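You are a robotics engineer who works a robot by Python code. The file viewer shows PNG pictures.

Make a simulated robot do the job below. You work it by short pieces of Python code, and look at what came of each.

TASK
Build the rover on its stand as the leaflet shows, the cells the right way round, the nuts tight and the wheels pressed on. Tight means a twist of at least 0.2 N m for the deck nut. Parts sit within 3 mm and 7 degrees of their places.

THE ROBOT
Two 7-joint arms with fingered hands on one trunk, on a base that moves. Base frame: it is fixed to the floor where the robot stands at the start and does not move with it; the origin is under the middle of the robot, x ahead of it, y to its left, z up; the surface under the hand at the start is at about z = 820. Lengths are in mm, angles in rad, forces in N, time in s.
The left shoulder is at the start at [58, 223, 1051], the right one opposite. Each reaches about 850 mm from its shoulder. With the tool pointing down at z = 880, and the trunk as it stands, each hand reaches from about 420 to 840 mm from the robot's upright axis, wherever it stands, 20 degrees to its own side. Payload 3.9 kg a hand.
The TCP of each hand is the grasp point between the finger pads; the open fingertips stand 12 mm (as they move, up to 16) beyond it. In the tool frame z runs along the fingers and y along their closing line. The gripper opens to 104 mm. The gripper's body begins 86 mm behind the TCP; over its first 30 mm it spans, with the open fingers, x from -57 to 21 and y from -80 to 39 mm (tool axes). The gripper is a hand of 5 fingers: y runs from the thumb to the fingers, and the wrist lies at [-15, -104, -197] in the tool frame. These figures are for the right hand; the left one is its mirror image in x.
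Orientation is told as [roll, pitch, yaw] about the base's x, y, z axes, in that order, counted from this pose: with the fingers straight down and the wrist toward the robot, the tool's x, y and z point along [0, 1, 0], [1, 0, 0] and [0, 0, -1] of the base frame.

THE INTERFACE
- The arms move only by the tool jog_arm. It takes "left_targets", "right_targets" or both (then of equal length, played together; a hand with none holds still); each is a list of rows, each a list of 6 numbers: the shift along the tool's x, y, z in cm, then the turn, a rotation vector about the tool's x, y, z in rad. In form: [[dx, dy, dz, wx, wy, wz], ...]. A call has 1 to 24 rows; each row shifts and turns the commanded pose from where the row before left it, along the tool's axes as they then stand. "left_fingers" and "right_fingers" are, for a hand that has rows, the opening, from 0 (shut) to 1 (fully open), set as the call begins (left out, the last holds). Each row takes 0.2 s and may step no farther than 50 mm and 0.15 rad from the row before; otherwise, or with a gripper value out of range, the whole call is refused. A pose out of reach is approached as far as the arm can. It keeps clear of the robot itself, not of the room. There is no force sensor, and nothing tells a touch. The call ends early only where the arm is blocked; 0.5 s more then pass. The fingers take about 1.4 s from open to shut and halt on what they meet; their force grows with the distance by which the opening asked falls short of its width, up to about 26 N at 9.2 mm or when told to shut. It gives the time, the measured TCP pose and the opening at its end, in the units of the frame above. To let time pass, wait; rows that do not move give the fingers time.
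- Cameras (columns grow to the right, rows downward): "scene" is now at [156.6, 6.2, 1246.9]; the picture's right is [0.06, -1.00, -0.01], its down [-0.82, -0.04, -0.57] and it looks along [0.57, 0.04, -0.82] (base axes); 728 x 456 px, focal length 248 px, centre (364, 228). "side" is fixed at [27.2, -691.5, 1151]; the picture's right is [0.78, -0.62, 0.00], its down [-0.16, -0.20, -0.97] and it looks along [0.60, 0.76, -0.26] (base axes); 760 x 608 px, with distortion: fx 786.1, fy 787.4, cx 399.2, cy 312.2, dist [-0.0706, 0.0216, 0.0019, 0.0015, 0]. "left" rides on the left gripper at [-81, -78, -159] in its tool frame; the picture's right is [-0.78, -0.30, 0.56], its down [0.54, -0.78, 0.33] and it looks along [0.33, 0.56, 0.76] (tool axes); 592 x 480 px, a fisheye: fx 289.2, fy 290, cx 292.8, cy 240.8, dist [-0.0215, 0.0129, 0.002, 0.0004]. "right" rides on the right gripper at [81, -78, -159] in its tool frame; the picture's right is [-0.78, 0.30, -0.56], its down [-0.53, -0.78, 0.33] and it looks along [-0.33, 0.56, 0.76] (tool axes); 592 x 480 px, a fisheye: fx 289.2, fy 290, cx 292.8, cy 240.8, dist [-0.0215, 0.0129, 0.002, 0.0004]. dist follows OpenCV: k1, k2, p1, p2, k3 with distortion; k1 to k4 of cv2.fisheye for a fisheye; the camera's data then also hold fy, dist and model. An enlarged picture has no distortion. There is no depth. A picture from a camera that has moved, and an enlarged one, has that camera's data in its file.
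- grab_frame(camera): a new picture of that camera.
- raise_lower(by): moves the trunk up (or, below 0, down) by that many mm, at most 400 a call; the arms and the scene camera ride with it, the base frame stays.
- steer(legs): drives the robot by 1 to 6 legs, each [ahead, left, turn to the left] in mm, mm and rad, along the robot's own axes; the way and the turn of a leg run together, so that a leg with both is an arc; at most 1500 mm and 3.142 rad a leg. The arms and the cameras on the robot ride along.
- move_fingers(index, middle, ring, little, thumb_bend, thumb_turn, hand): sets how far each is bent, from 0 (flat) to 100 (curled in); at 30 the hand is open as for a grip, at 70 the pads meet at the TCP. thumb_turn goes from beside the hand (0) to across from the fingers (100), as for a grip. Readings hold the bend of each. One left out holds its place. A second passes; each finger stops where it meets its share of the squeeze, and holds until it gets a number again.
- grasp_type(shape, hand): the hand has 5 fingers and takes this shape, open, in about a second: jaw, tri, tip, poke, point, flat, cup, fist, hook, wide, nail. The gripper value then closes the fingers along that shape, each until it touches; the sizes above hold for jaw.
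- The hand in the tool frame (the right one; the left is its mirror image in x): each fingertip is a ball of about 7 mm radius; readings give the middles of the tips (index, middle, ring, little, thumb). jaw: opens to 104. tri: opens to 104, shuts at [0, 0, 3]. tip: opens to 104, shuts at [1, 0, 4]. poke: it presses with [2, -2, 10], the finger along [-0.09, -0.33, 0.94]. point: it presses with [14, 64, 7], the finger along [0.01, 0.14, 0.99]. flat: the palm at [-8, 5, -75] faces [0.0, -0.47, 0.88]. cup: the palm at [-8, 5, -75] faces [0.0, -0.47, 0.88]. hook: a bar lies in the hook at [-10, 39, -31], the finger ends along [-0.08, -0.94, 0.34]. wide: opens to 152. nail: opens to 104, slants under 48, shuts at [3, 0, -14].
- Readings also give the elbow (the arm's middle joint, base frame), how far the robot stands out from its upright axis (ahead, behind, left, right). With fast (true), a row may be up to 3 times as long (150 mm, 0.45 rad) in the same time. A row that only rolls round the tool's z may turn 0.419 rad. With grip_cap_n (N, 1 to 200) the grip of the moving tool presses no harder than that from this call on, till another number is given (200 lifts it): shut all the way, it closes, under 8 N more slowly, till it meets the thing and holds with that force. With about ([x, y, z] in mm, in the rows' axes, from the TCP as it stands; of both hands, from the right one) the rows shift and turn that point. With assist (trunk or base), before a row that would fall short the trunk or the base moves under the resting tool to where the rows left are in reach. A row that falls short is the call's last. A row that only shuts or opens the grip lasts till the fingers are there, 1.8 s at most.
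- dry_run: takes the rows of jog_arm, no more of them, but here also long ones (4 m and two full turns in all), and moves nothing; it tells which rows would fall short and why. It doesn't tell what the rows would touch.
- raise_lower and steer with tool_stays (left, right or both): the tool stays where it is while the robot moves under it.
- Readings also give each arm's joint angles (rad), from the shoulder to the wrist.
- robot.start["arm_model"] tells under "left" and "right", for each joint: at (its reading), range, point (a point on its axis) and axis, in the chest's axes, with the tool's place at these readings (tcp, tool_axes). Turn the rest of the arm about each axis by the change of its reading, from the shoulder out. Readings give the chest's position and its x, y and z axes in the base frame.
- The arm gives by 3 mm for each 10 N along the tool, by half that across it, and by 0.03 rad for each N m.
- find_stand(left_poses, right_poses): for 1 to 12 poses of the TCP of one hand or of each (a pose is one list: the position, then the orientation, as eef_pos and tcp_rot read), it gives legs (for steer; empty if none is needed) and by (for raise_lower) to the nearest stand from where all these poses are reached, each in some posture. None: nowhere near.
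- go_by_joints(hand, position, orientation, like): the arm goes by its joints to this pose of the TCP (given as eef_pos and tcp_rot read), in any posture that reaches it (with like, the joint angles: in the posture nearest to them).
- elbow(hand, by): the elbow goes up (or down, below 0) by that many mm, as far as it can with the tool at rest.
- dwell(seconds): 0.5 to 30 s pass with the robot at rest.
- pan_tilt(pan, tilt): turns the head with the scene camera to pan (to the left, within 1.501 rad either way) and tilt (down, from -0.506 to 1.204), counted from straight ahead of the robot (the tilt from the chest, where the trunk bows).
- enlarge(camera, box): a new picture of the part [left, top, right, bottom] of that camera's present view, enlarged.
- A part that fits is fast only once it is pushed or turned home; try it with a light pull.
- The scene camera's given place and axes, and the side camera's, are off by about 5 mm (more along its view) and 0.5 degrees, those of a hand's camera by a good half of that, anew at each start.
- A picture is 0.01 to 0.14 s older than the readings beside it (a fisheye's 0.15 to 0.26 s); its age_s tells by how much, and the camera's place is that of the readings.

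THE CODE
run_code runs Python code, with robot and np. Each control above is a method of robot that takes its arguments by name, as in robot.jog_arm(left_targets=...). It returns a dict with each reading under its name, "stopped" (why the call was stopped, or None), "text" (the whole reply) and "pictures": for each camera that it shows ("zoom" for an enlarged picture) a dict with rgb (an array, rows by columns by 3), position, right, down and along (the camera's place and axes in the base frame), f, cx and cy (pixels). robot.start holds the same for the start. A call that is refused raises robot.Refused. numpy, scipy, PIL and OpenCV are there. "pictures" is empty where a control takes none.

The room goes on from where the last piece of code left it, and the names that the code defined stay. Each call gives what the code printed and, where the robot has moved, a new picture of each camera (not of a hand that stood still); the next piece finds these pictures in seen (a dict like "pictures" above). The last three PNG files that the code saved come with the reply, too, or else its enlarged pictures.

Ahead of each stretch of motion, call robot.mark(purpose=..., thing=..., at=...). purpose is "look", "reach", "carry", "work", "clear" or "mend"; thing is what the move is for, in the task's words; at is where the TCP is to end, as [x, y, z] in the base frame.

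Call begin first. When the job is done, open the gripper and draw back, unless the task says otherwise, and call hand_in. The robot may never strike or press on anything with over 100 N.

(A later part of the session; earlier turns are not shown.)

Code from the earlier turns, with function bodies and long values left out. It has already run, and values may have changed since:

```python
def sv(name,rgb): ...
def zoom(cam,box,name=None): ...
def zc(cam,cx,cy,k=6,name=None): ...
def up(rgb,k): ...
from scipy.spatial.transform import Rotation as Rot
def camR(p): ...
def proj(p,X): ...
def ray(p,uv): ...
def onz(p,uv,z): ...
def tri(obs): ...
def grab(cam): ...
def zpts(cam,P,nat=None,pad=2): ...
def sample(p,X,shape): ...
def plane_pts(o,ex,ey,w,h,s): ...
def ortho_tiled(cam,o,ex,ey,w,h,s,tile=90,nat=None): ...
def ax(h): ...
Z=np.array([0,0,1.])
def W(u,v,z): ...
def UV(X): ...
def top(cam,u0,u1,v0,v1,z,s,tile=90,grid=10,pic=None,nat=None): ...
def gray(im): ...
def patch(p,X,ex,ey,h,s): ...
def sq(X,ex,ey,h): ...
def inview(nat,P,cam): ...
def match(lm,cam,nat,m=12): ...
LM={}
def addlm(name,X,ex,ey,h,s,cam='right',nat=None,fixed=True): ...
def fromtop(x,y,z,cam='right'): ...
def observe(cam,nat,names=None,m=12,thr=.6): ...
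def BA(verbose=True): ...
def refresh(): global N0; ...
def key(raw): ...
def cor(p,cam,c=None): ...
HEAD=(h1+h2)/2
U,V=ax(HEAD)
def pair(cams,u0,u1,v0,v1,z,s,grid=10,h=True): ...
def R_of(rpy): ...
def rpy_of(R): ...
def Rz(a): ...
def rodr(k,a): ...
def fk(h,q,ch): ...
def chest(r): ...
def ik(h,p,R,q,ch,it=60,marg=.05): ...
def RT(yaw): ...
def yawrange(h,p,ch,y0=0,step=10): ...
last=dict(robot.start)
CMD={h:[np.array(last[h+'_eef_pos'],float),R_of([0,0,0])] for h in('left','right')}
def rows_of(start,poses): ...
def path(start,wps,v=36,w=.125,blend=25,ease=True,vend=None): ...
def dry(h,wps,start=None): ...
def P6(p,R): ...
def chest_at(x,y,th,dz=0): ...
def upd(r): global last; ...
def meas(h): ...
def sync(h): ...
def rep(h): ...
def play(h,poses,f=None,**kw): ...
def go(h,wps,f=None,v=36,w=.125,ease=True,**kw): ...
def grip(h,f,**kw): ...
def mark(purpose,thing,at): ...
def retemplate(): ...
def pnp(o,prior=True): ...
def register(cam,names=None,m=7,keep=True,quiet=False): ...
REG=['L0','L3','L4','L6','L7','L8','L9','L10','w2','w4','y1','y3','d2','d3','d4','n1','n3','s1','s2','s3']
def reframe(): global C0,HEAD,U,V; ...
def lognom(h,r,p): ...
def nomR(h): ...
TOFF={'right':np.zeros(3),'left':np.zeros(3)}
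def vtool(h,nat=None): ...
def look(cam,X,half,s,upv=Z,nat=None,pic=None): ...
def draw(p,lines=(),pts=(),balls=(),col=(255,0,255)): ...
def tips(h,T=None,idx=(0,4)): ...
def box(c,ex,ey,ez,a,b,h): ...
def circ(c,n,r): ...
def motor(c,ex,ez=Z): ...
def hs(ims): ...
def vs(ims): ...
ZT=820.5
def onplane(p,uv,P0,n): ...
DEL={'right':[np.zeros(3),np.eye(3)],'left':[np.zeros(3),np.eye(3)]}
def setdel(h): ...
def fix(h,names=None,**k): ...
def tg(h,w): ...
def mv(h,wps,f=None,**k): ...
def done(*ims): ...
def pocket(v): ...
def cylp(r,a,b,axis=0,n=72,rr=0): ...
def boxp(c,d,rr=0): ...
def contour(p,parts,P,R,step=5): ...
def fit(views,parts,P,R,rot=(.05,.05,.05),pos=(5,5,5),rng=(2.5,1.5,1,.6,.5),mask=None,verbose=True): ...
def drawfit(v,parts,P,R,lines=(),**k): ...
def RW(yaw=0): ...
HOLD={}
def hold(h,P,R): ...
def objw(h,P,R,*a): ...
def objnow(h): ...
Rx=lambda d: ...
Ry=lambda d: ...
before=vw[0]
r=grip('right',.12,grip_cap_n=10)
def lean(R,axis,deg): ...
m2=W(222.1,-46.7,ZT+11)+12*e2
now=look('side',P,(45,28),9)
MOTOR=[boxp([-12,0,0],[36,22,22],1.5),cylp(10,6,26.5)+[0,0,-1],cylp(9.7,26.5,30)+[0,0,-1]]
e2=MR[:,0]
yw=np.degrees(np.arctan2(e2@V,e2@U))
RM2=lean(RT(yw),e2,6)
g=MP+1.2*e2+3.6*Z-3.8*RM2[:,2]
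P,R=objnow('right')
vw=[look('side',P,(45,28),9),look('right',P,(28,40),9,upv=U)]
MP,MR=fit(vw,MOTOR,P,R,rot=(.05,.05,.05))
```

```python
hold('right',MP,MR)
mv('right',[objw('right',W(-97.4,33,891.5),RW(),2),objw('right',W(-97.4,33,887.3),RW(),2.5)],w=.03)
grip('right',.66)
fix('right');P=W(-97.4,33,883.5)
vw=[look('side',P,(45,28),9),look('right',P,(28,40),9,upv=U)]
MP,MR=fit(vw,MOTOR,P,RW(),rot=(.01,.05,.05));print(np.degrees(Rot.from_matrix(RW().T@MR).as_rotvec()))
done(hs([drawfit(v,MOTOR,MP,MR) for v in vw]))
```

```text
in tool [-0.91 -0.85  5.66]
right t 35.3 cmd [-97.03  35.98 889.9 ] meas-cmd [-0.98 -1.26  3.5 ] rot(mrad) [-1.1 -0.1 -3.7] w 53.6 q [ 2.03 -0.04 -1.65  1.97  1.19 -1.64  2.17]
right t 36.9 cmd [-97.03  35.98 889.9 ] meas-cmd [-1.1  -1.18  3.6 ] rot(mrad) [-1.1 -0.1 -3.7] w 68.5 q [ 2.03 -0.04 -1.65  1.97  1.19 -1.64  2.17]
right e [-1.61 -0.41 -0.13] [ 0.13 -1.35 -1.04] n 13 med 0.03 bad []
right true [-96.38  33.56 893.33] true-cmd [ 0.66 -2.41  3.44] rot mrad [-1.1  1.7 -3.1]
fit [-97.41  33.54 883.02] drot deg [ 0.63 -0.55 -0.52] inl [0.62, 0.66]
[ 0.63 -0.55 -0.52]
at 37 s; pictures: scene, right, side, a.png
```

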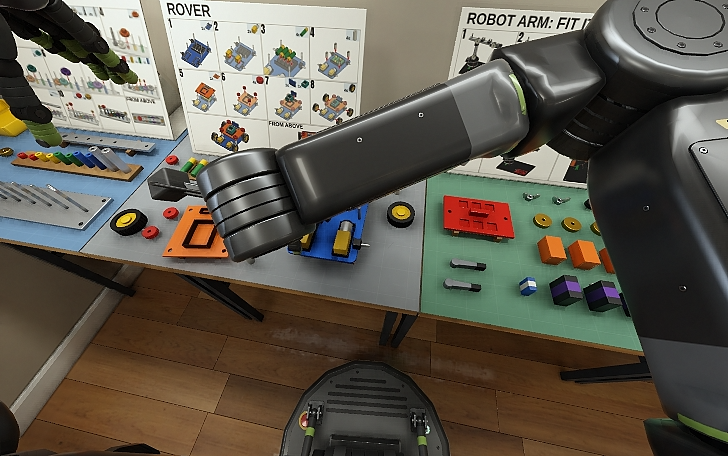

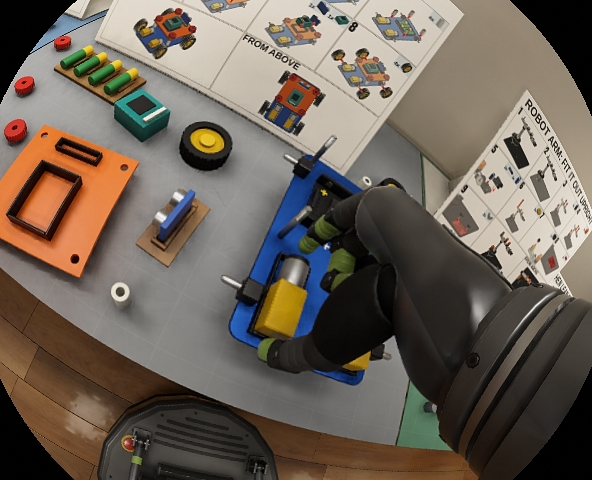

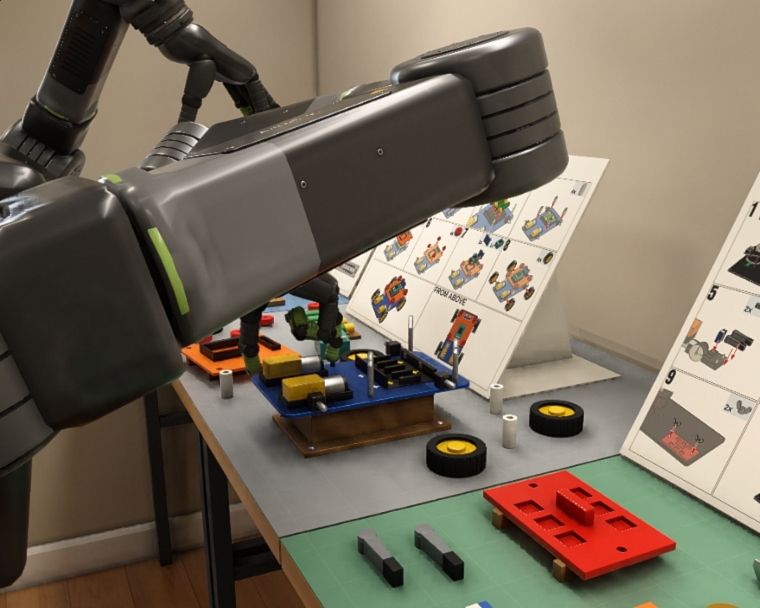

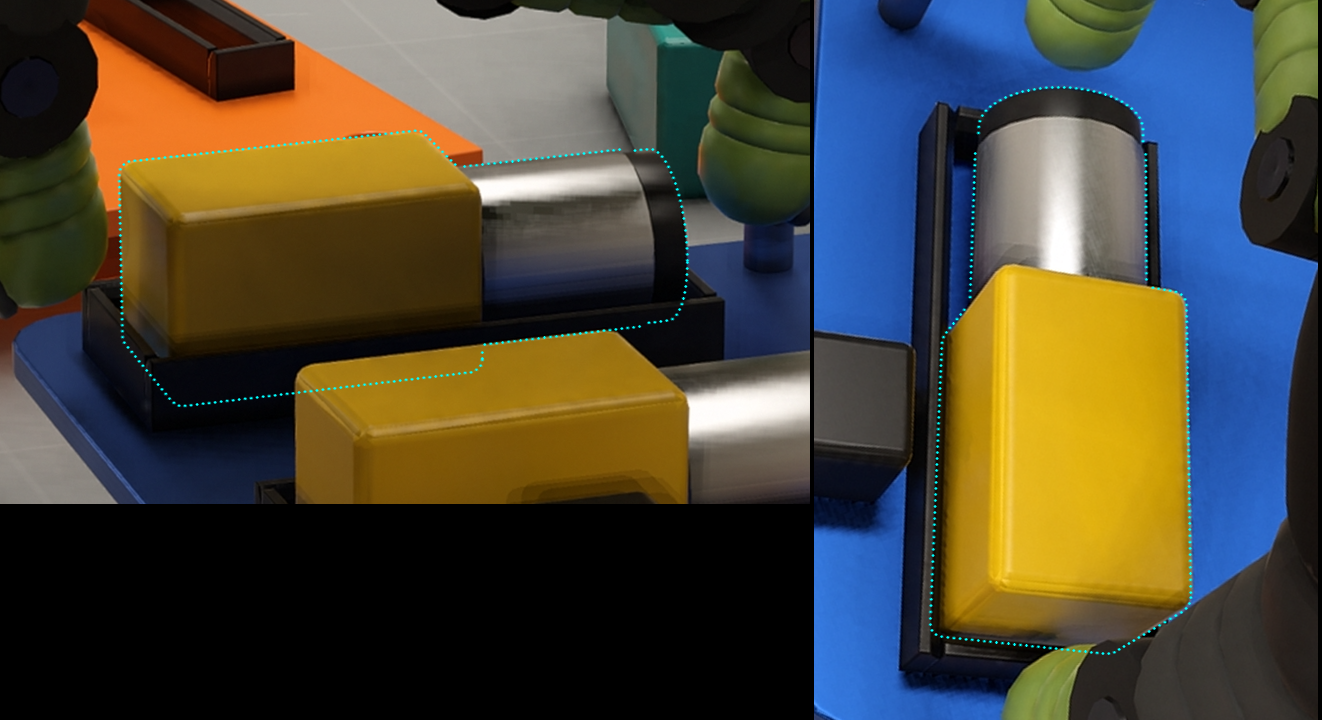

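```python
mark('work','motor',W(-105,33,901))
mv('right',[(W(-97,33.3,903),RT(0)),(W(-101,33,911),RT(0))],v=10)
grip('right',.12,grip_cap_n=10)
mv('right',[(W(-106,33,907.5),RT(0)),(W(-106,33,899.5),RT(0),3)],v=6)
before=vw[0];now=look('side',P,(45,28),9)
done(vs([drawfit(before,MOTOR,MP,MR),drawfit(now,MOTOR,MP,MR)]))
```

```text
right t 38.0 cmd [-101.66   35.41  907.56] meas-cmd [-0.68 -2.96  1.54] rot(mrad) [-0.1 -0.3  3. ] w 67.9 q [ 2.07 -0.1  -1.61  1.88  1.29 -1.72  2.06]
right t 39.8 cmd [-101.66   35.41  907.56] meas-cmd [-0.6  -2.84  1.34] rot(mrad) [-0.1 -0.3  3. ] w 12.9 q [ 2.07 -0.1  -1.61  1.88  1.29 -1.72  2.06]
right t 41.5 cmd [-106.66   35.41  896.06] meas-cmd [-0.33 -2.73  5.84] rot(mrad) [3.9 2.7 2. ] w 13.7 q [ 2.06 -0.1  -1.62  1.89  1.29 -1.72  2.09]
at 42 s; pictures: scene, right, side, a.png
```

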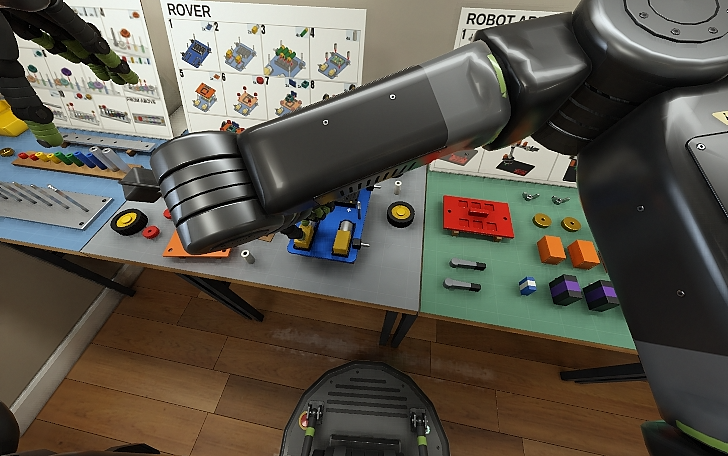

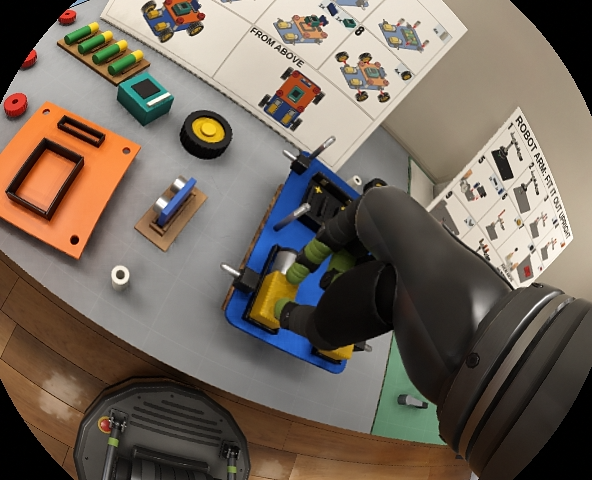

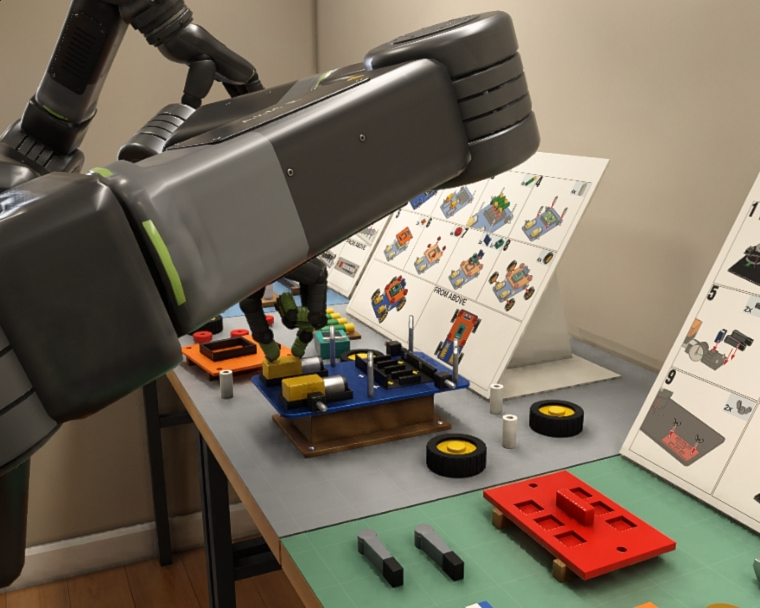

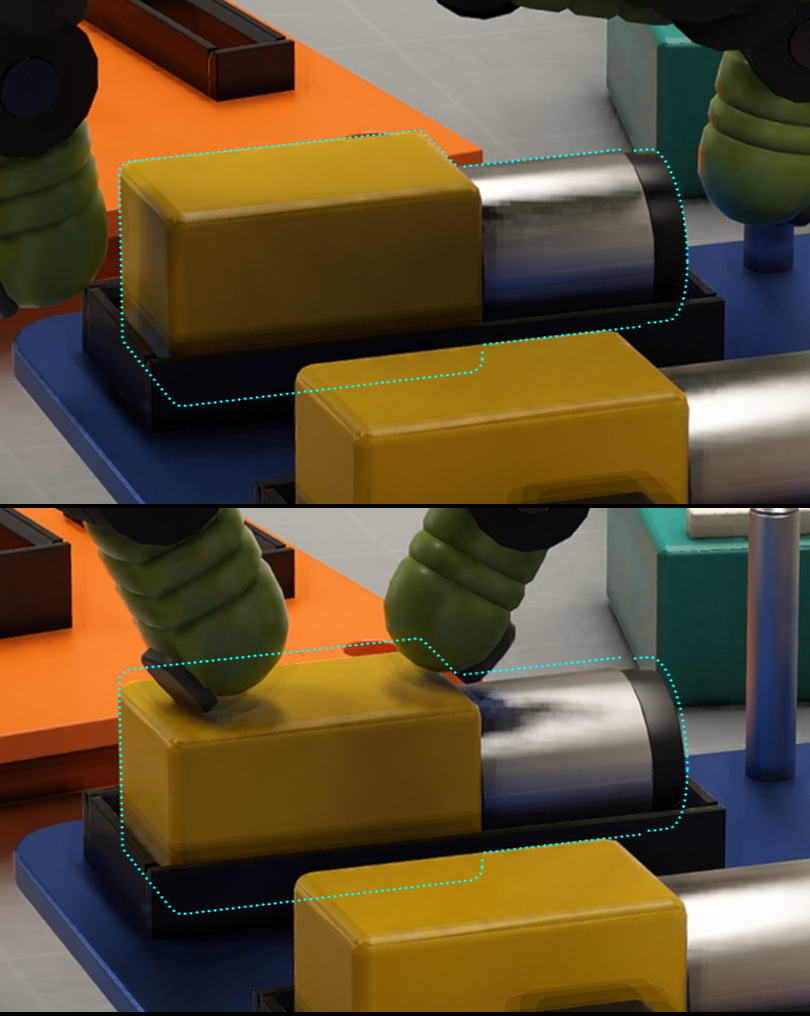

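```python
def play2(pl,pr,fl=None,fr=None,**kw):
    n=max(len(pl),len(pr));pl=pl+[pl[-1]]*(n-len(pl));pr=pr+[pr[-1]]*(n-len(pr));k=0
    while k<n:
        m=min(24,n-k) if n-k<=24 or n-k>48 else (n-k+1)//2;a={}
        for h,ps,f in(('left',pl,fl),('right',pr,fr)):
            a[h+'_targets']=rows_of(CMD[h],ps[k:k+m])
            if f is not None and k==0: a[h+'_fingers']=float(f)
        r=upd(robot.jog_arm(**a,**kw))
        for h,ps in(('left',pl),('right',pr)): CMD[h]=[ps[k+m-1][0].copy(),ps[k+m-1][1].copy()]
        k+=m
        if r.get('stopped') or 'short' in r['text']: print(r['text']);break
    rep('left');rep('right');return r
def pth(h,wps,**k): return path(CMD[h],[tg(h,w) for w in wps],**k)
mark('clear','motor',W(-30,-210,1060))
mv('right',[(W(-106,33,935),RT(0),20),(W(-90,-20,985),RT(0)),(W(-30,-210,1060),RT(0))],f=.3)
mark('reach','cell',W(54,296,840))
upd(robot.grasp_type(shape='tip',hand='left'))
setdel('left')
mv('left',[(W(40,296,930),RT(-2.5)),(W(53,296,872),RT(-2.5),25)],f=.6)
fix('left');fix('right');register('scene',REG)
print(last['left_fingertips'])
B=[(t,7) for t in tips('left')];c=W(53,296,855)
la=[look('side',c,(55,45),8),look('left',c,(50,55),8,upv=U),look('scene',c,(50,45),6)]
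done(hs([draw(v,balls=B) for v in la[:2]]),draw(la[2],balls=B))
```

```text
right t 44.5 cmd [ -30.66 -207.59 1056.56] meas-cmd [ 1.09 -2.78  3.94] rot(mrad) [-0.1  0.7  5. ] w 31.8 q [ 2.28  0.73 -1.42  2.12  1.54 -1.74  1.47]
left true [-107.85  226.01 1096.24] true-cmd [-0.56  0.06 -0.06] rot mrad [ 0.1 -0.4  1.8]
left t 48.8 cmd [ 53.56 295.94 872.06] meas-cmd [-0.05 -0.67  0.94] rot(mrad) [-4.  -2.3  2.6] w 61.3 q [ 1.32  1.16 -0.96  1.73  1.22 -1.2   0.36]
left e [ 2.75  0.4  -1.81] [-1.03 -1.39  2.39] n 6 med 0.045 bad []
left true [ 55.2  295.63 872.42] true-cmd [ 1.65 -0.31  0.36] rot mrad [-4.2 -2.1  3.3]
right e [ 1.08 -1.53 -0.16] [-0.25 -0.33  0.36] n 11 med 0.08 bad []
right true [ -27.18 -210.9  1060.93] true-cmd [ 3.48 -3.31  4.36] rot mrad [1.3 0.1 4.1]
scene e [-0.96 -0.78 -0.58] [ 0.84 -0.61  0.05] n 19 med 0.08 bad []
[[0.5, 38.7, 4.4], [9.5, -4.3, -46.9], [25.0, -6.9, -55.2], [37.3, -7.5, -61.9], [-0.2, -38.9, 3.4]]
at 49 s; pictures: scene, right, left, side, a.png, b.png
```

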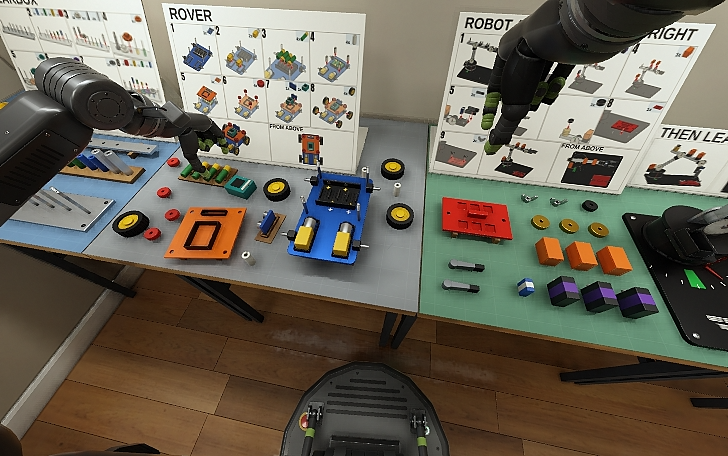

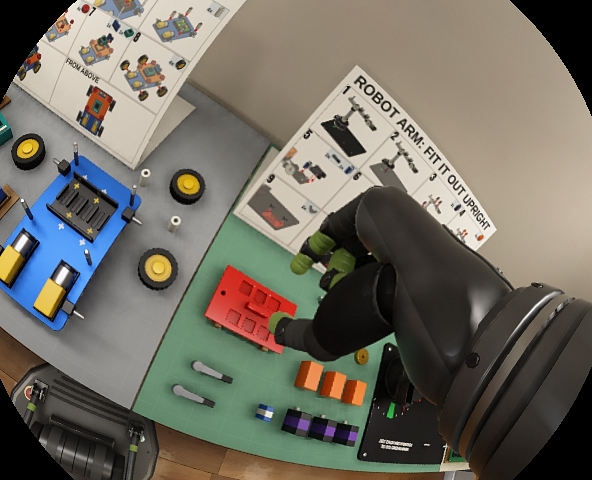

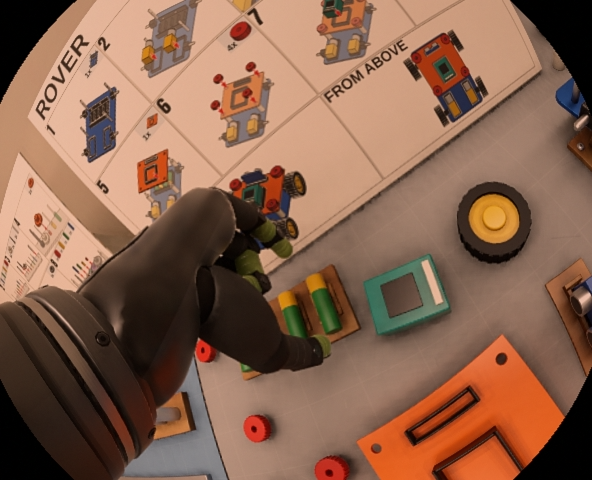

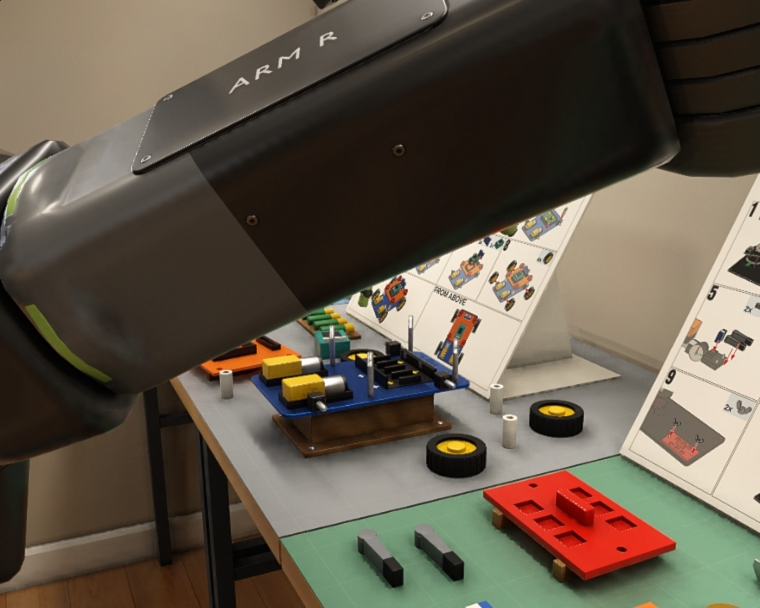

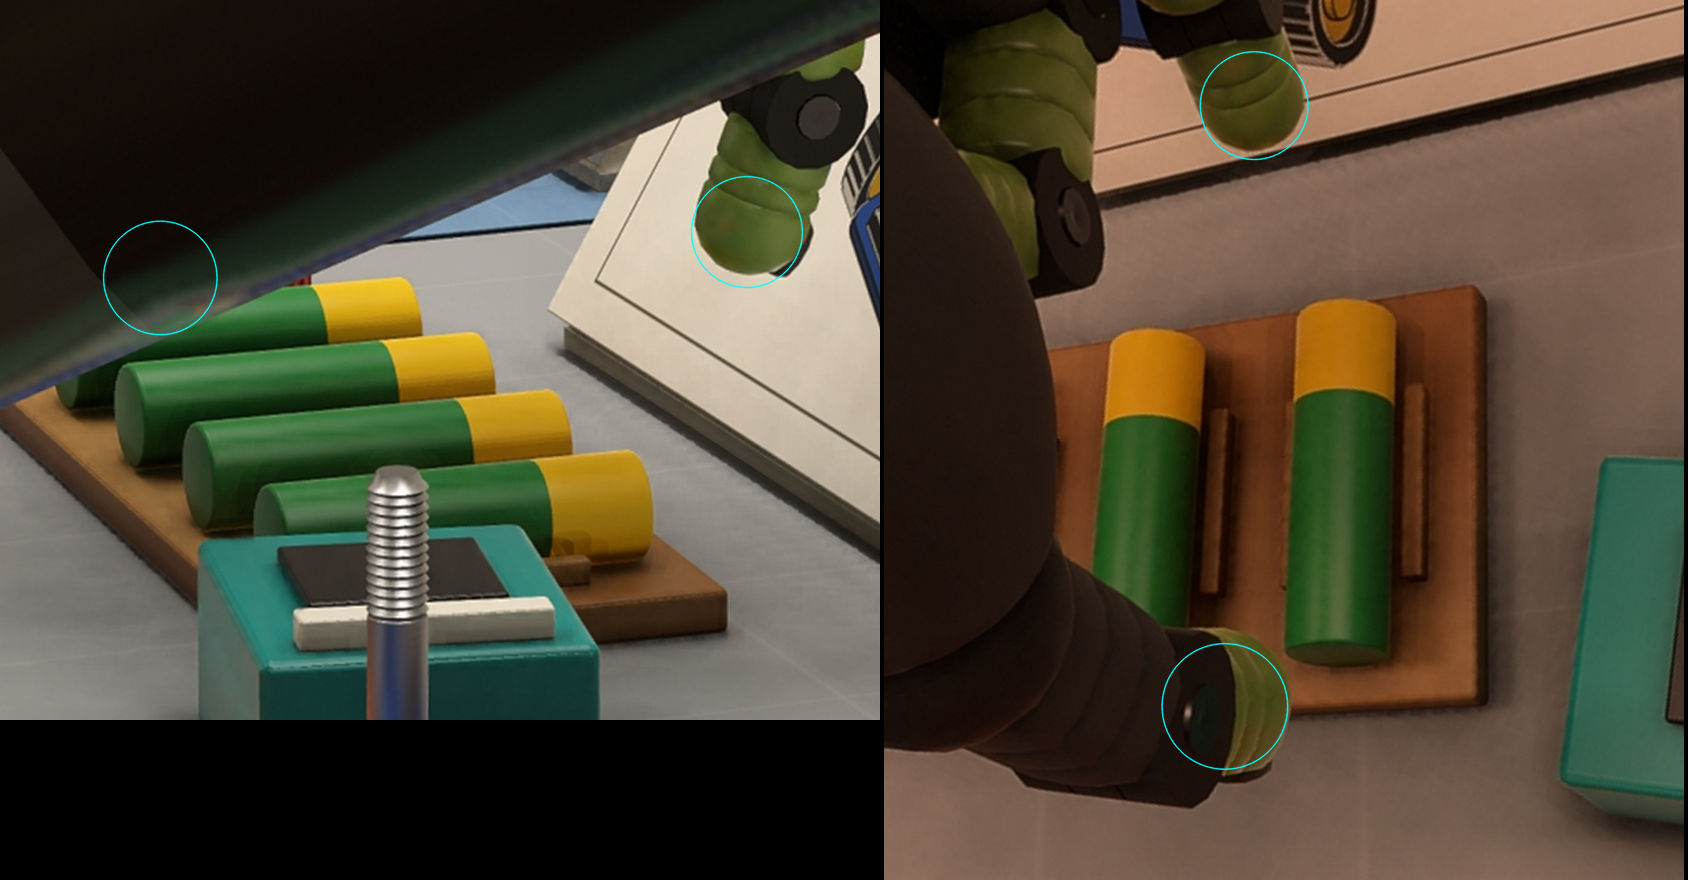

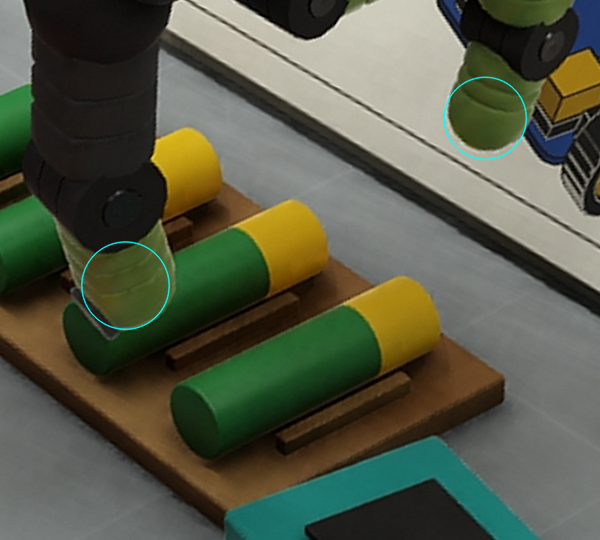

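```python
P,R=vtool('left');T0=tips('left')
X,e=tri([(la[0],(750,220)),(la[1],(1251-884,100)),(la[2],(487,110))]);print(e,R.T@(X-T0[0]))
X2,e=tri([(la[1],(1223-884,696)),(la[2],(126,280))]);print(e,R.T@(X2-T0[1]))
CELL=[cylp(7.1,-25,25,rr=.5)]
CP=[]
for i in range(4):
    c=W(53+1.4*i,297.5+30*i,833);cams=['side','scene']+(['left'] if i<2 else [])
    vw=[look(k,c,(32,22),9,upv=(V if k=='left' else Z)) for k in cams]
    p_,r_=fit(vw,CELL,c,RW(-2.5),rot=(.001,.002,.03));CP.append((p_,r_))
    if i==0: im=hs([drawfit(v,CELL,p_,r_) for v in vw])
c=W(4,0,880)
L=box(W(3.8,0,879),U,V,Z,57.5,77,14)[:1]+[np.array([W(-8,v,881),W(16,v,881)]) for v in(-36,-18,0,18,36)]
done(im,hs([draw(look('side',c,(55,30),10),L),draw(look('right',c,(45,40),9),L)]))
```

```text
[0.19 0.31 0.14] [-0.26  0.17 -1.49]
[0.32 0.32] [ 0.25  0.79 -0.45]
fit [ 54.59 296.89 833.38] drot deg [-0.    0.01 -0.02] inl [0.55, 0.84, 0.85]
fit [ 55.91 327.03 833.37] drot deg [ 0.    0.   -0.06] inl [0.63, 0.7, 0.72]
fit [ 57.2  357.03 833.4 ] drot deg [-0.    0.03  0.16] inl [0.62, 0.46]
fit [ 59.9  386.96 833.37] drot deg [-0.   -0.02 -0.12] inl [0.45, 0.41]
at 49 s; pictures: a.png, b.png
```

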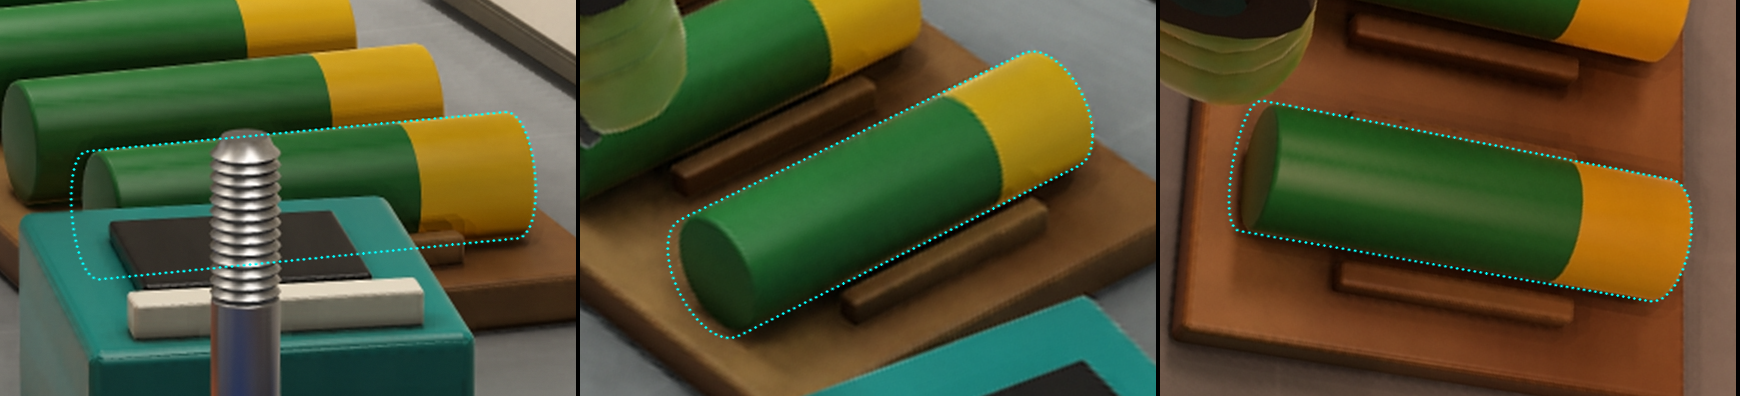

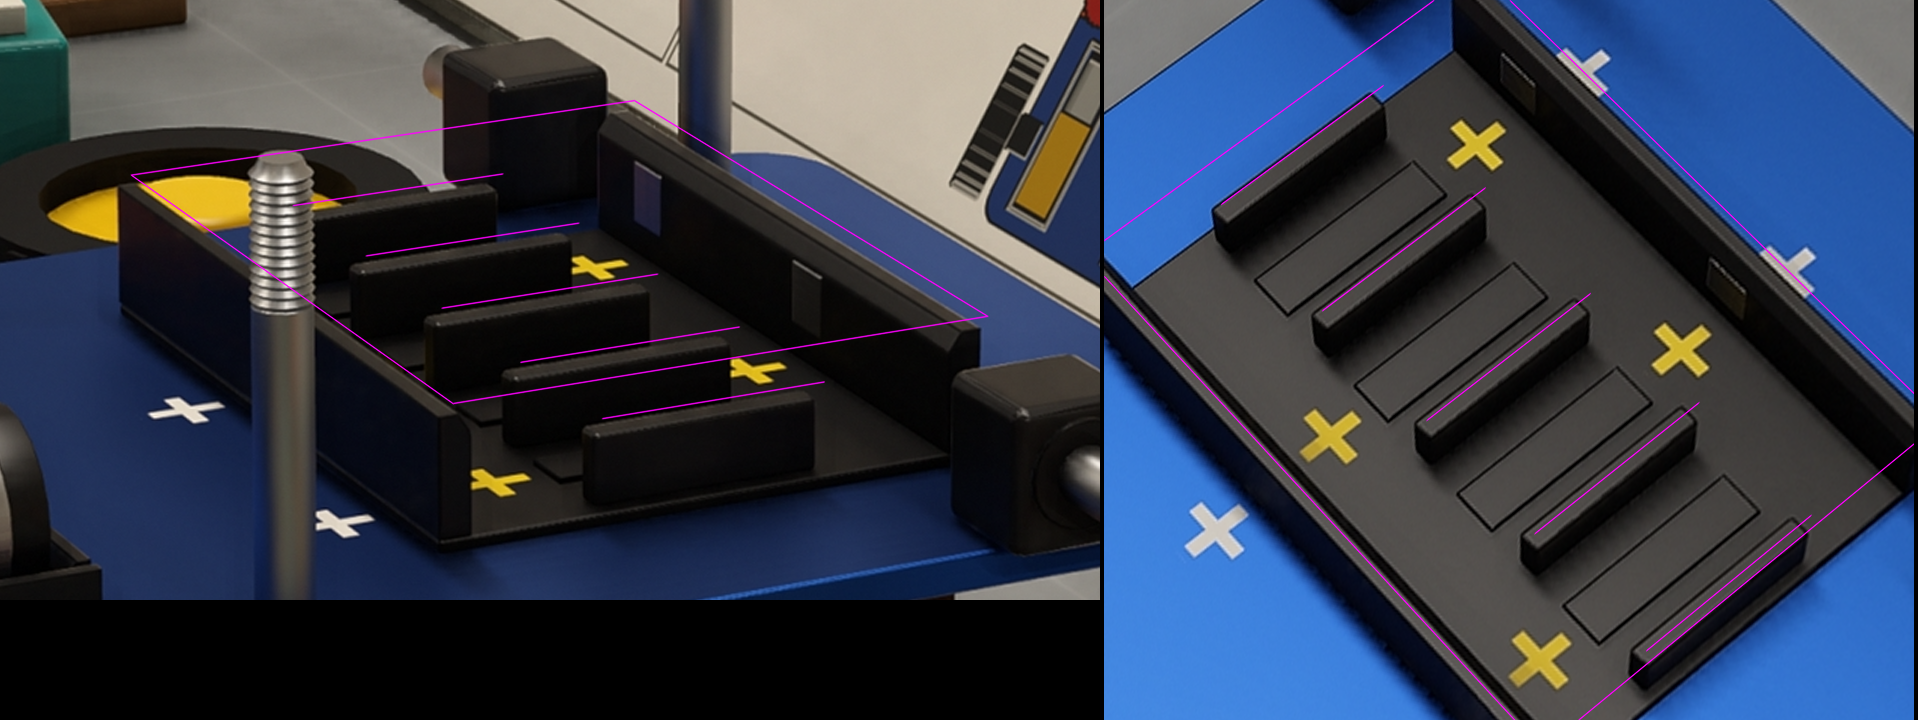

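```python
TOFF['left']=np.array([0,.5,-1.0]);setdel('left')
v=look('side',W(4,0,880),(55,30),10)
for nm,uv in dict(rear_outer_bottom=(440,549),rear_outer_top=(440,415),rear_inner=(471,430),front_inner=(949,350),front_outer_top=(980,328),div_rear=(585,437),div_front=(814,397)).items(): print(nm,UV(onplane(v,uv,W(0,-38.5 if 'div' not in nm else -37.2,0),V)))
print([UV(LM[k]['X']) for k in('y1','y3','w2','w4')])
CELL=[cylp(7.05,-25,23.6,rr=.5)]
CP=[]
for i in range(4):
    c=W(56+1.3*i,297+30*i,833.4);cams=['side','scene']+(['left'] if i<2 else [])
    vw=[look(k,c,(32,22),9,upv=(V if k=='left' else Z)) for k in cams]
    p_,r_=fit(vw,CELL,c,RW(-2.5),rot=(.001,.002,.03));CP.append((p_,r_))
done()
```

```text
left true [ 55.7  295.61 873.42] true-cmd [ 2.14 -0.32  1.36] rot mrad [-4.2 -2.1  3.3]
rear_outer_bottom [-26.33 -38.5  871.51]
rear_outer_top [-26.27 -38.5  885.01]
rear_inner [-23.03 -38.5  882.99]
front_inner [ 28.37 -38.5  883.12]
front_outer_top [ 31.77 -38.5  884.86]
div_rear [-10.38 -37.2  879.86]
div_front [ 14.29 -37.2  880.05]
[array([ 22.4 ,  26.24, 872.51]), array([ 22.33,  -9.27, 872.51]), array([-31.64,   8.79, 871.  ]), array([-31.7 , -27.29, 871.  ])]
fit [ 55.88 296.82 833.48] drot deg [0.   0.01 0.04] inl [0.61, 0.97, 0.93]
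fit [ 57.26 326.92 833.42] drot deg [ 0.   -0.03  0.01] inl [0.73, 0.84, 0.74]
fit [ 58.45 356.82 833.5 ] drot deg [-0.   -0.02 -0.01] inl [0.71, 0.6]
fit [ 59.95 387.12 833.32] drot deg [-0.   -0.03 -0.13] inl [0.5, 0.45]
at 49 s; pictures: a.png
```

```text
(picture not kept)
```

```python
def pickcell(i,cap=7):
    p_,r_=CP[i];g=p_+.7*r_[:,0]+6.8*Z;Rg=RT(-2.5)
    mv('left',[(g+14*Z,Rg,16),(g,Rg,9)])
    grip('left',0,grip_cap_n=cap)
    HOLD['left']=(Rg.T@(p_-g),Rg.T@r_);return g,Rg
def cellfit(P,R,cams=('side','left','right'),**k):
    vw=[look(c,P,(34,24),8,upv=(V if c=='left' else Z)) for c in cams]
    p_,r_=fit(vw,CELL,P,R,rot=(.001,.05,.05),**k);a=r_[:,0];print('yaw',np.degrees(np.arctan2(a@V,a@U)).round(2),'pitch',np.degrees(np.arcsin(a[2])).round(2))
    return p_,r_,hs([drawfit(v,CELL,p_,r_) for v in vw])
g,Rg=pickcell(0)
mark('carry','cell',W(3,27,897))
mv('left',[(g+25*Z,Rg,12),(W(35,250,925),RT(-2)),(W(5,110,955),RT(0)),objw('left',W(1,27,940),RW()),objw('left',W(2.75,27,897),RW(),16)])
fix('left');P,R=objnow('left');print('expected',UV(P))
p_,r_,im=cellfit(P,R);done(im)
```

```text
left t 50.2 cmd [ 54.43 297.11 838.92] meas-cmd [-1.21 -0.98  0.78] rot(mrad) [ 0.8 -3.3  4.1] w 61.3 q [ 1.25  1.17 -0.98  1.74  1.18 -1.13  0.37]
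left t 51.8 cmd [ 54.43 297.11 838.92] meas-cmd [-2.21 -1.09  2.78] rot(mrad) [ 0.7 -4.3  5.1] w 44.5 q [ 1.25  1.17 -0.98  1.74  1.18 -1.13  0.37]
left t 55.3 cmd [  1.31  27.32 902.44] meas-cmd [-2.92 -0.38  1.26] rot(mrad) [-0.2 -6.   3.2] w 42.9 q [ 1.5   0.65 -1.12  2.15  0.94 -1.73  1.17]
left e [-2.81  0.59  0.11] [-0.02 -2.15  0.25] n 12 med 0.11499999999999999 bad []
left true [  0.95  25.5  904.02] true-cmd [-0.36 -1.83  1.58] rot mrad [-0.3 -4.   3.8]
expected [  0.26  25.52 897.22]
fit [  0.61  25.86 895.05] drot deg [ 0.    2.94 -0.19] inl [0.74, 0.71, 0.64]
yaw -0.15 pitch -2.83
at 55 s; pictures: scene, left, side, a.png
```

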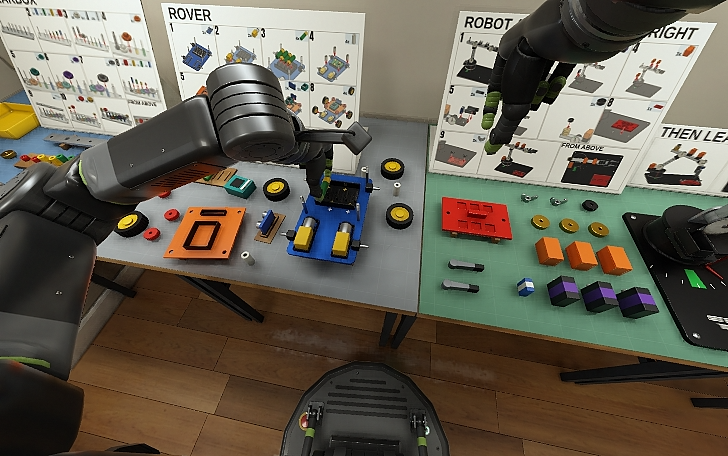

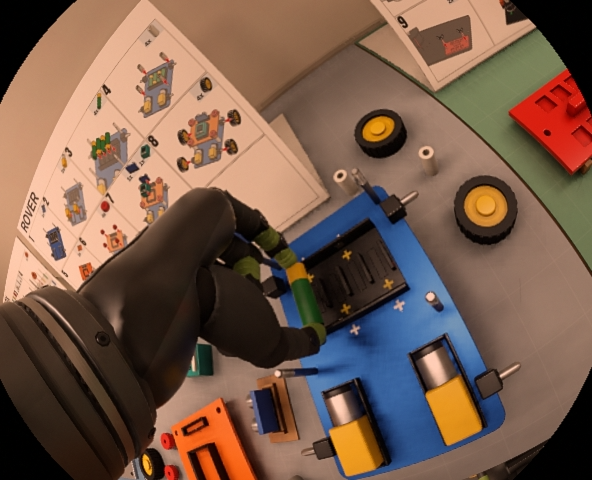

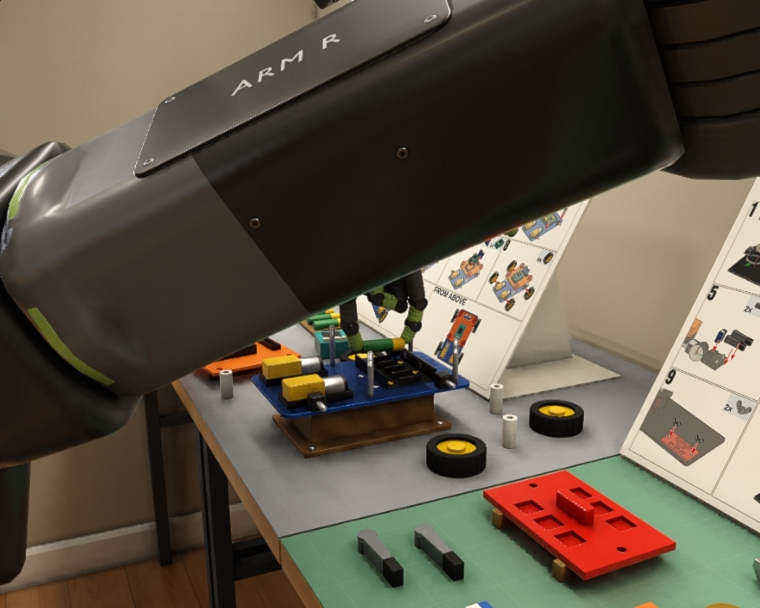

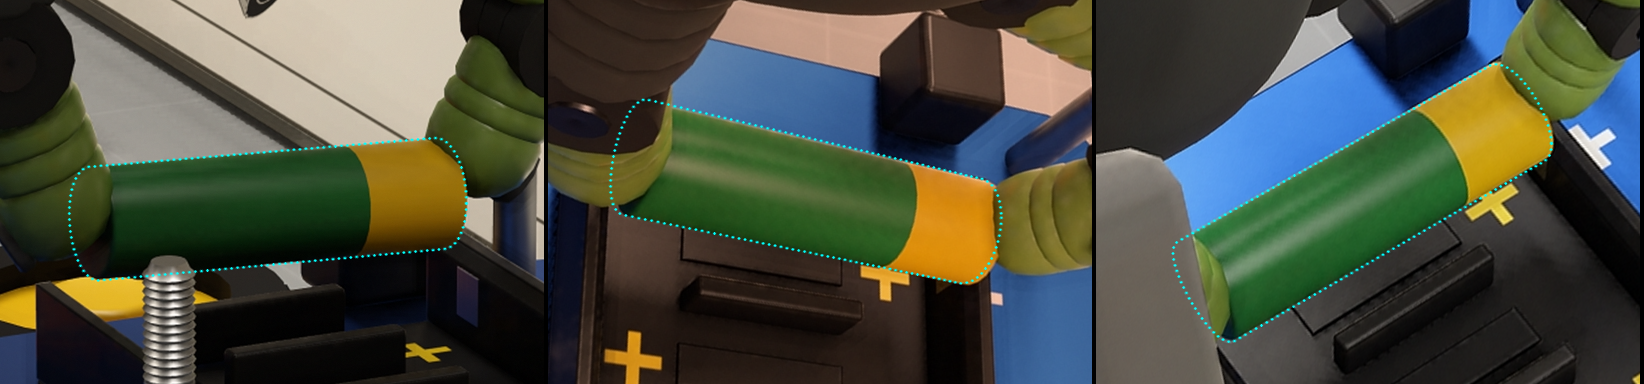

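```python
def keepR(h,R_obj,yaw,frac=.5):
    a=R_obj[:,0];y=np.arctan2(a@V,a@U);dy=(np.radians(yaw)-y+np.pi)%(2*np.pi)-np.pi;R=Rz(dy)@R_obj;a=R[:,0]
    k=np.cross(Z,a);k/=np.linalg.norm(k);return rodr(k,frac*np.arcsin(a[2]))@R
def dropcell(v,yaw,p_,r_):
    hold('left',p_,r_);Rg=keepR('left',r_,yaw,.4);zt=898.0-HOLD['left'][0][2]
    mv('left',[objw('left',W(2.75,v,min(max(zt+3.5,893),UV(p_)[2])),Rg,2.5),objw('left',W(2.75,v,zt),Rg,2.5)],w=.03)
    grip('left',.57)
    fix('left');return cellfit(W(2.75,v,880.5),RW(yaw))
p_,r_,im=dropcell(27,0,p_,r_);done(im)
```

```text
in tool [ 0.32 -0.35  8.97]
left t 56.7 cmd [  3.26  28.47 896.43] meas-cmd [-2.02 -2.44  1.87] rot(mrad) [ 4.9 -0.2 -1.4] w 42.9 q [ 1.49  0.65 -1.13  2.15  0.91 -1.71  1.17]
left t 58.9 cmd [  3.26  28.47 896.43] meas-cmd [-2.11 -0.62  0.47] rot(mrad) [ 4.9 -0.2 -1.4] w 60.5 q [ 1.49  0.66 -1.13  2.16  0.91 -1.71  1.17]
left e [ 0.23 -0.39 -1.68] [ 0.41 -2.71  0.2 ] n 11 med 0.13 bad []
left true [  3.68  26.31 899.24] true-cmd [ 0.42 -2.16  2.81] rot mrad [ 2.5 -0.4  0.4]
fit [  4.78  28.94 879.65] drot deg [-0.    0.22  0.32] inl [0.2, 0.42, 0.81]
yaw 0.32 pitch -0.22
at 59 s; pictures: scene, left, side, a.png
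```

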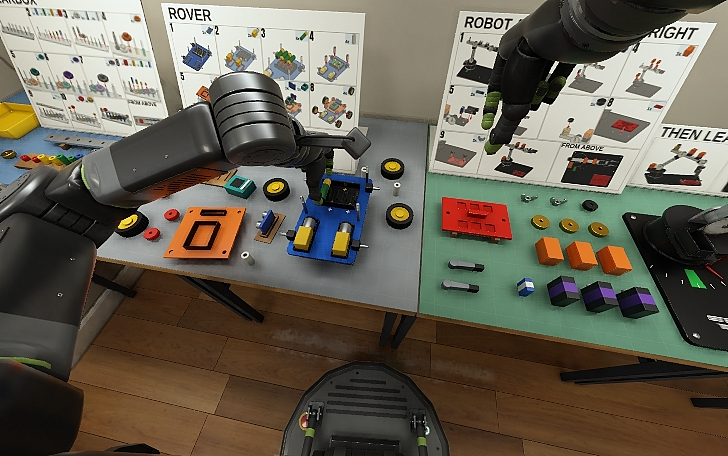

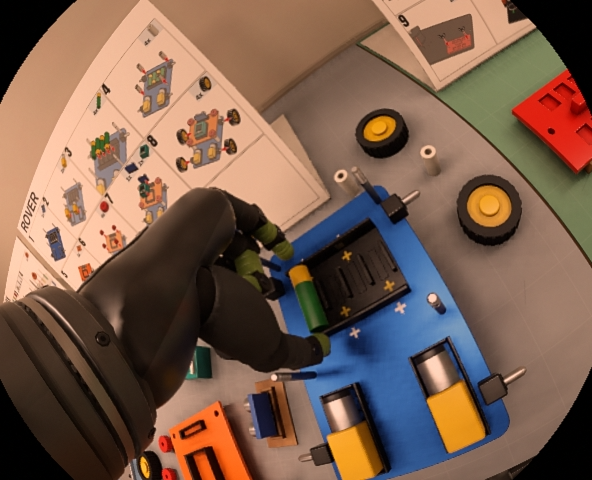

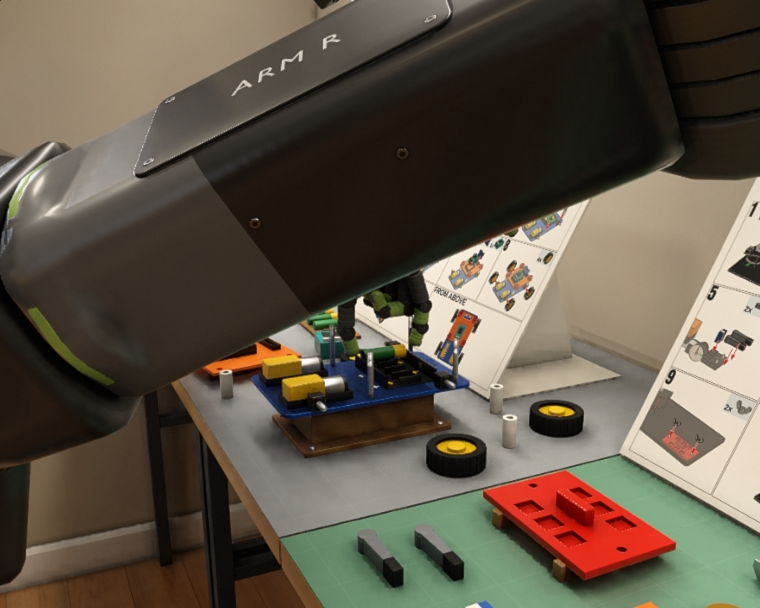

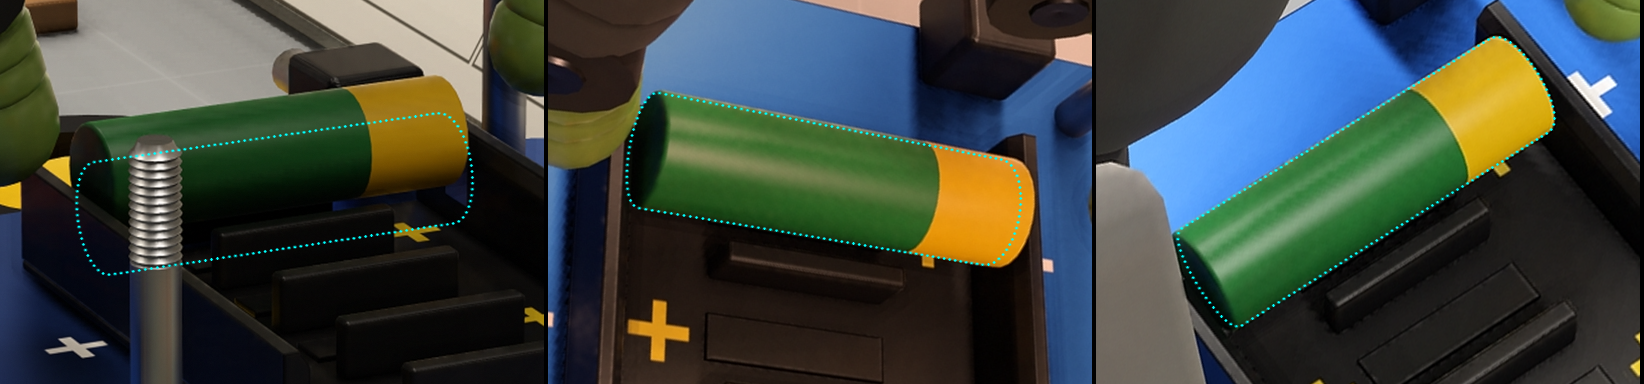

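```python
p_,r_,im=cellfit(W(3,27,885),RW(0));done(im,look('side',W(3,27,883),(36,18),16)['rgb'])
```

```text
fit [  2.7   26.18 885.84] drot deg [-0.    0.27  0.42] inl [0.7, 0.77, 0.77]
yaw 0.42 pitch -0.27
at 59 s; pictures: a.png, b.png
```

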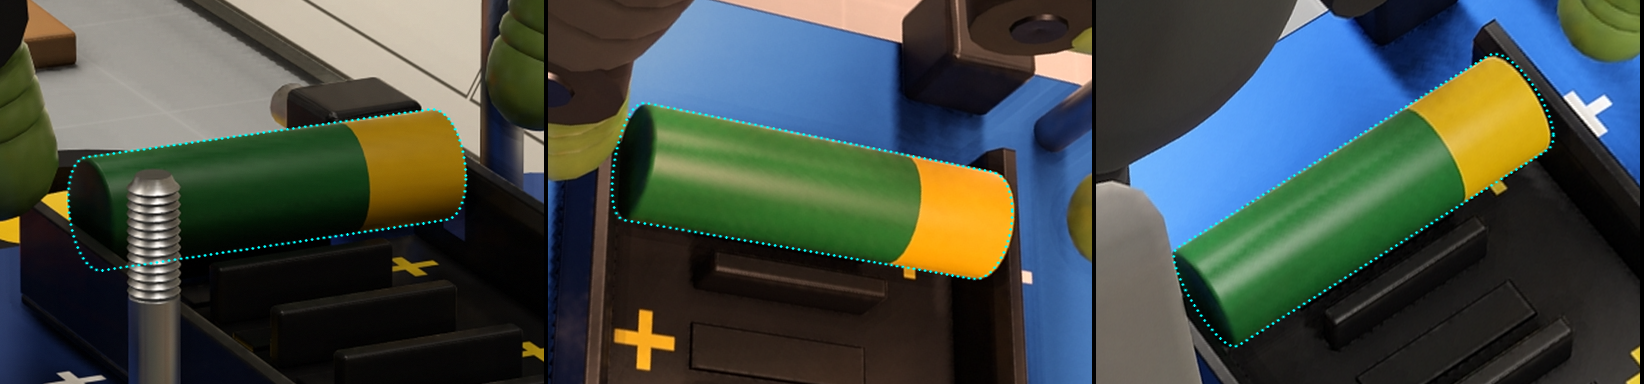

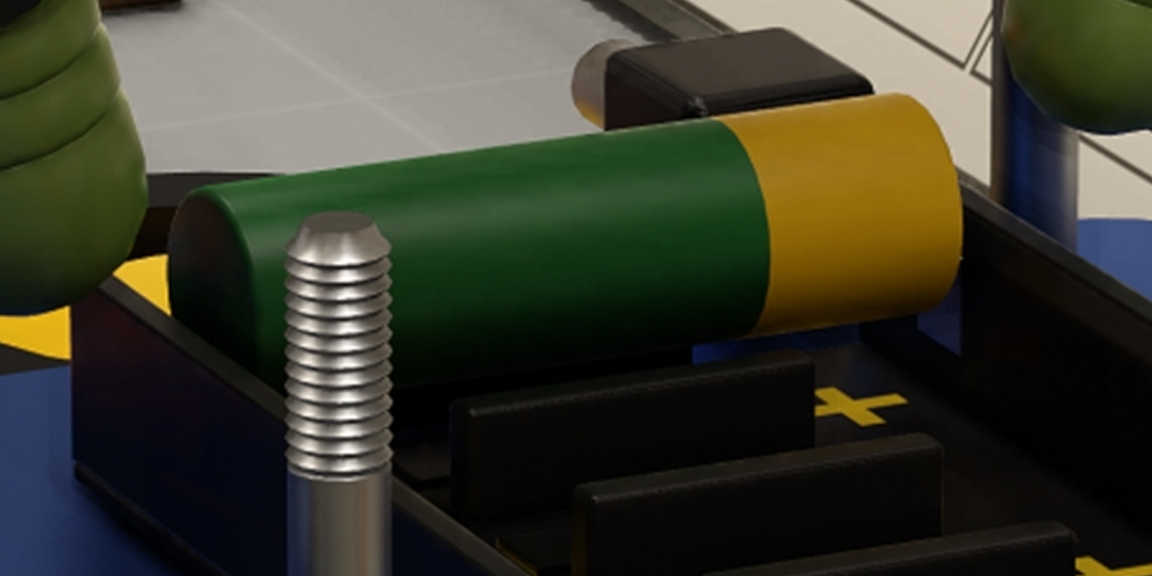

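```python
def presscell(v,yaw,zt=894.5):
    mark('work','cell',W(2.75,v,899))
    mv('left',[(W(2.75,v,908.5),RT(yaw))],v=10)
    grip('left',.2,grip_cap_n=10)
    mv('left',[(W(2.75,v,zt),RT(yaw))],v=4)
    fix('left');return cellfit(W(2.75,v,880),RW(yaw))
p_,r_,im=presscell(26.3,0);done(im)
```

```text
left t 59.9 cmd [  2.33  28.46 905.69] meas-cmd [-1.1  -0.49  2.71] rot(mrad) [-1.5 -8.4  0.6] w 60.5 q [ 1.51  0.66 -1.12  2.15  0.95 -1.71  1.17]
left t 61.8 cmd [  2.33  28.46 905.69] meas-cmd [-1.17 -0.61  2.61] rot(mrad) [-2.5 -7.4 -1.4] w 17.4 q [ 1.51  0.66 -1.12  2.15  0.95 -1.71  1.17]
left t 63.3 cmd [  2.33  28.46 891.69] meas-cmd [-0.75 -3.07  5.31] rot(mrad) [ 1.5 -4.4  0.6] w 22.6 q [ 1.49  0.66 -1.13  2.14  0.93 -1.7   1.17]
left e [ 0.69 -0.22 -0.55] [ 1.22 -1.42  1.1 ] n 12 med 0.08499999999999999 bad []
left true [  3.97  26.36 898.33] true-cmd [ 1.64 -2.09  6.64] rot mrad [ 2.3 -5.3  1.4]
fit [  2.76  26.69 879.84] drot deg [ 0.   -0.96 -0.51] inl [0.48, 0.41, 0.41]
yaw -0.51 pitch 0.96
at 63 s; pictures: scene, left, side, a.png
```

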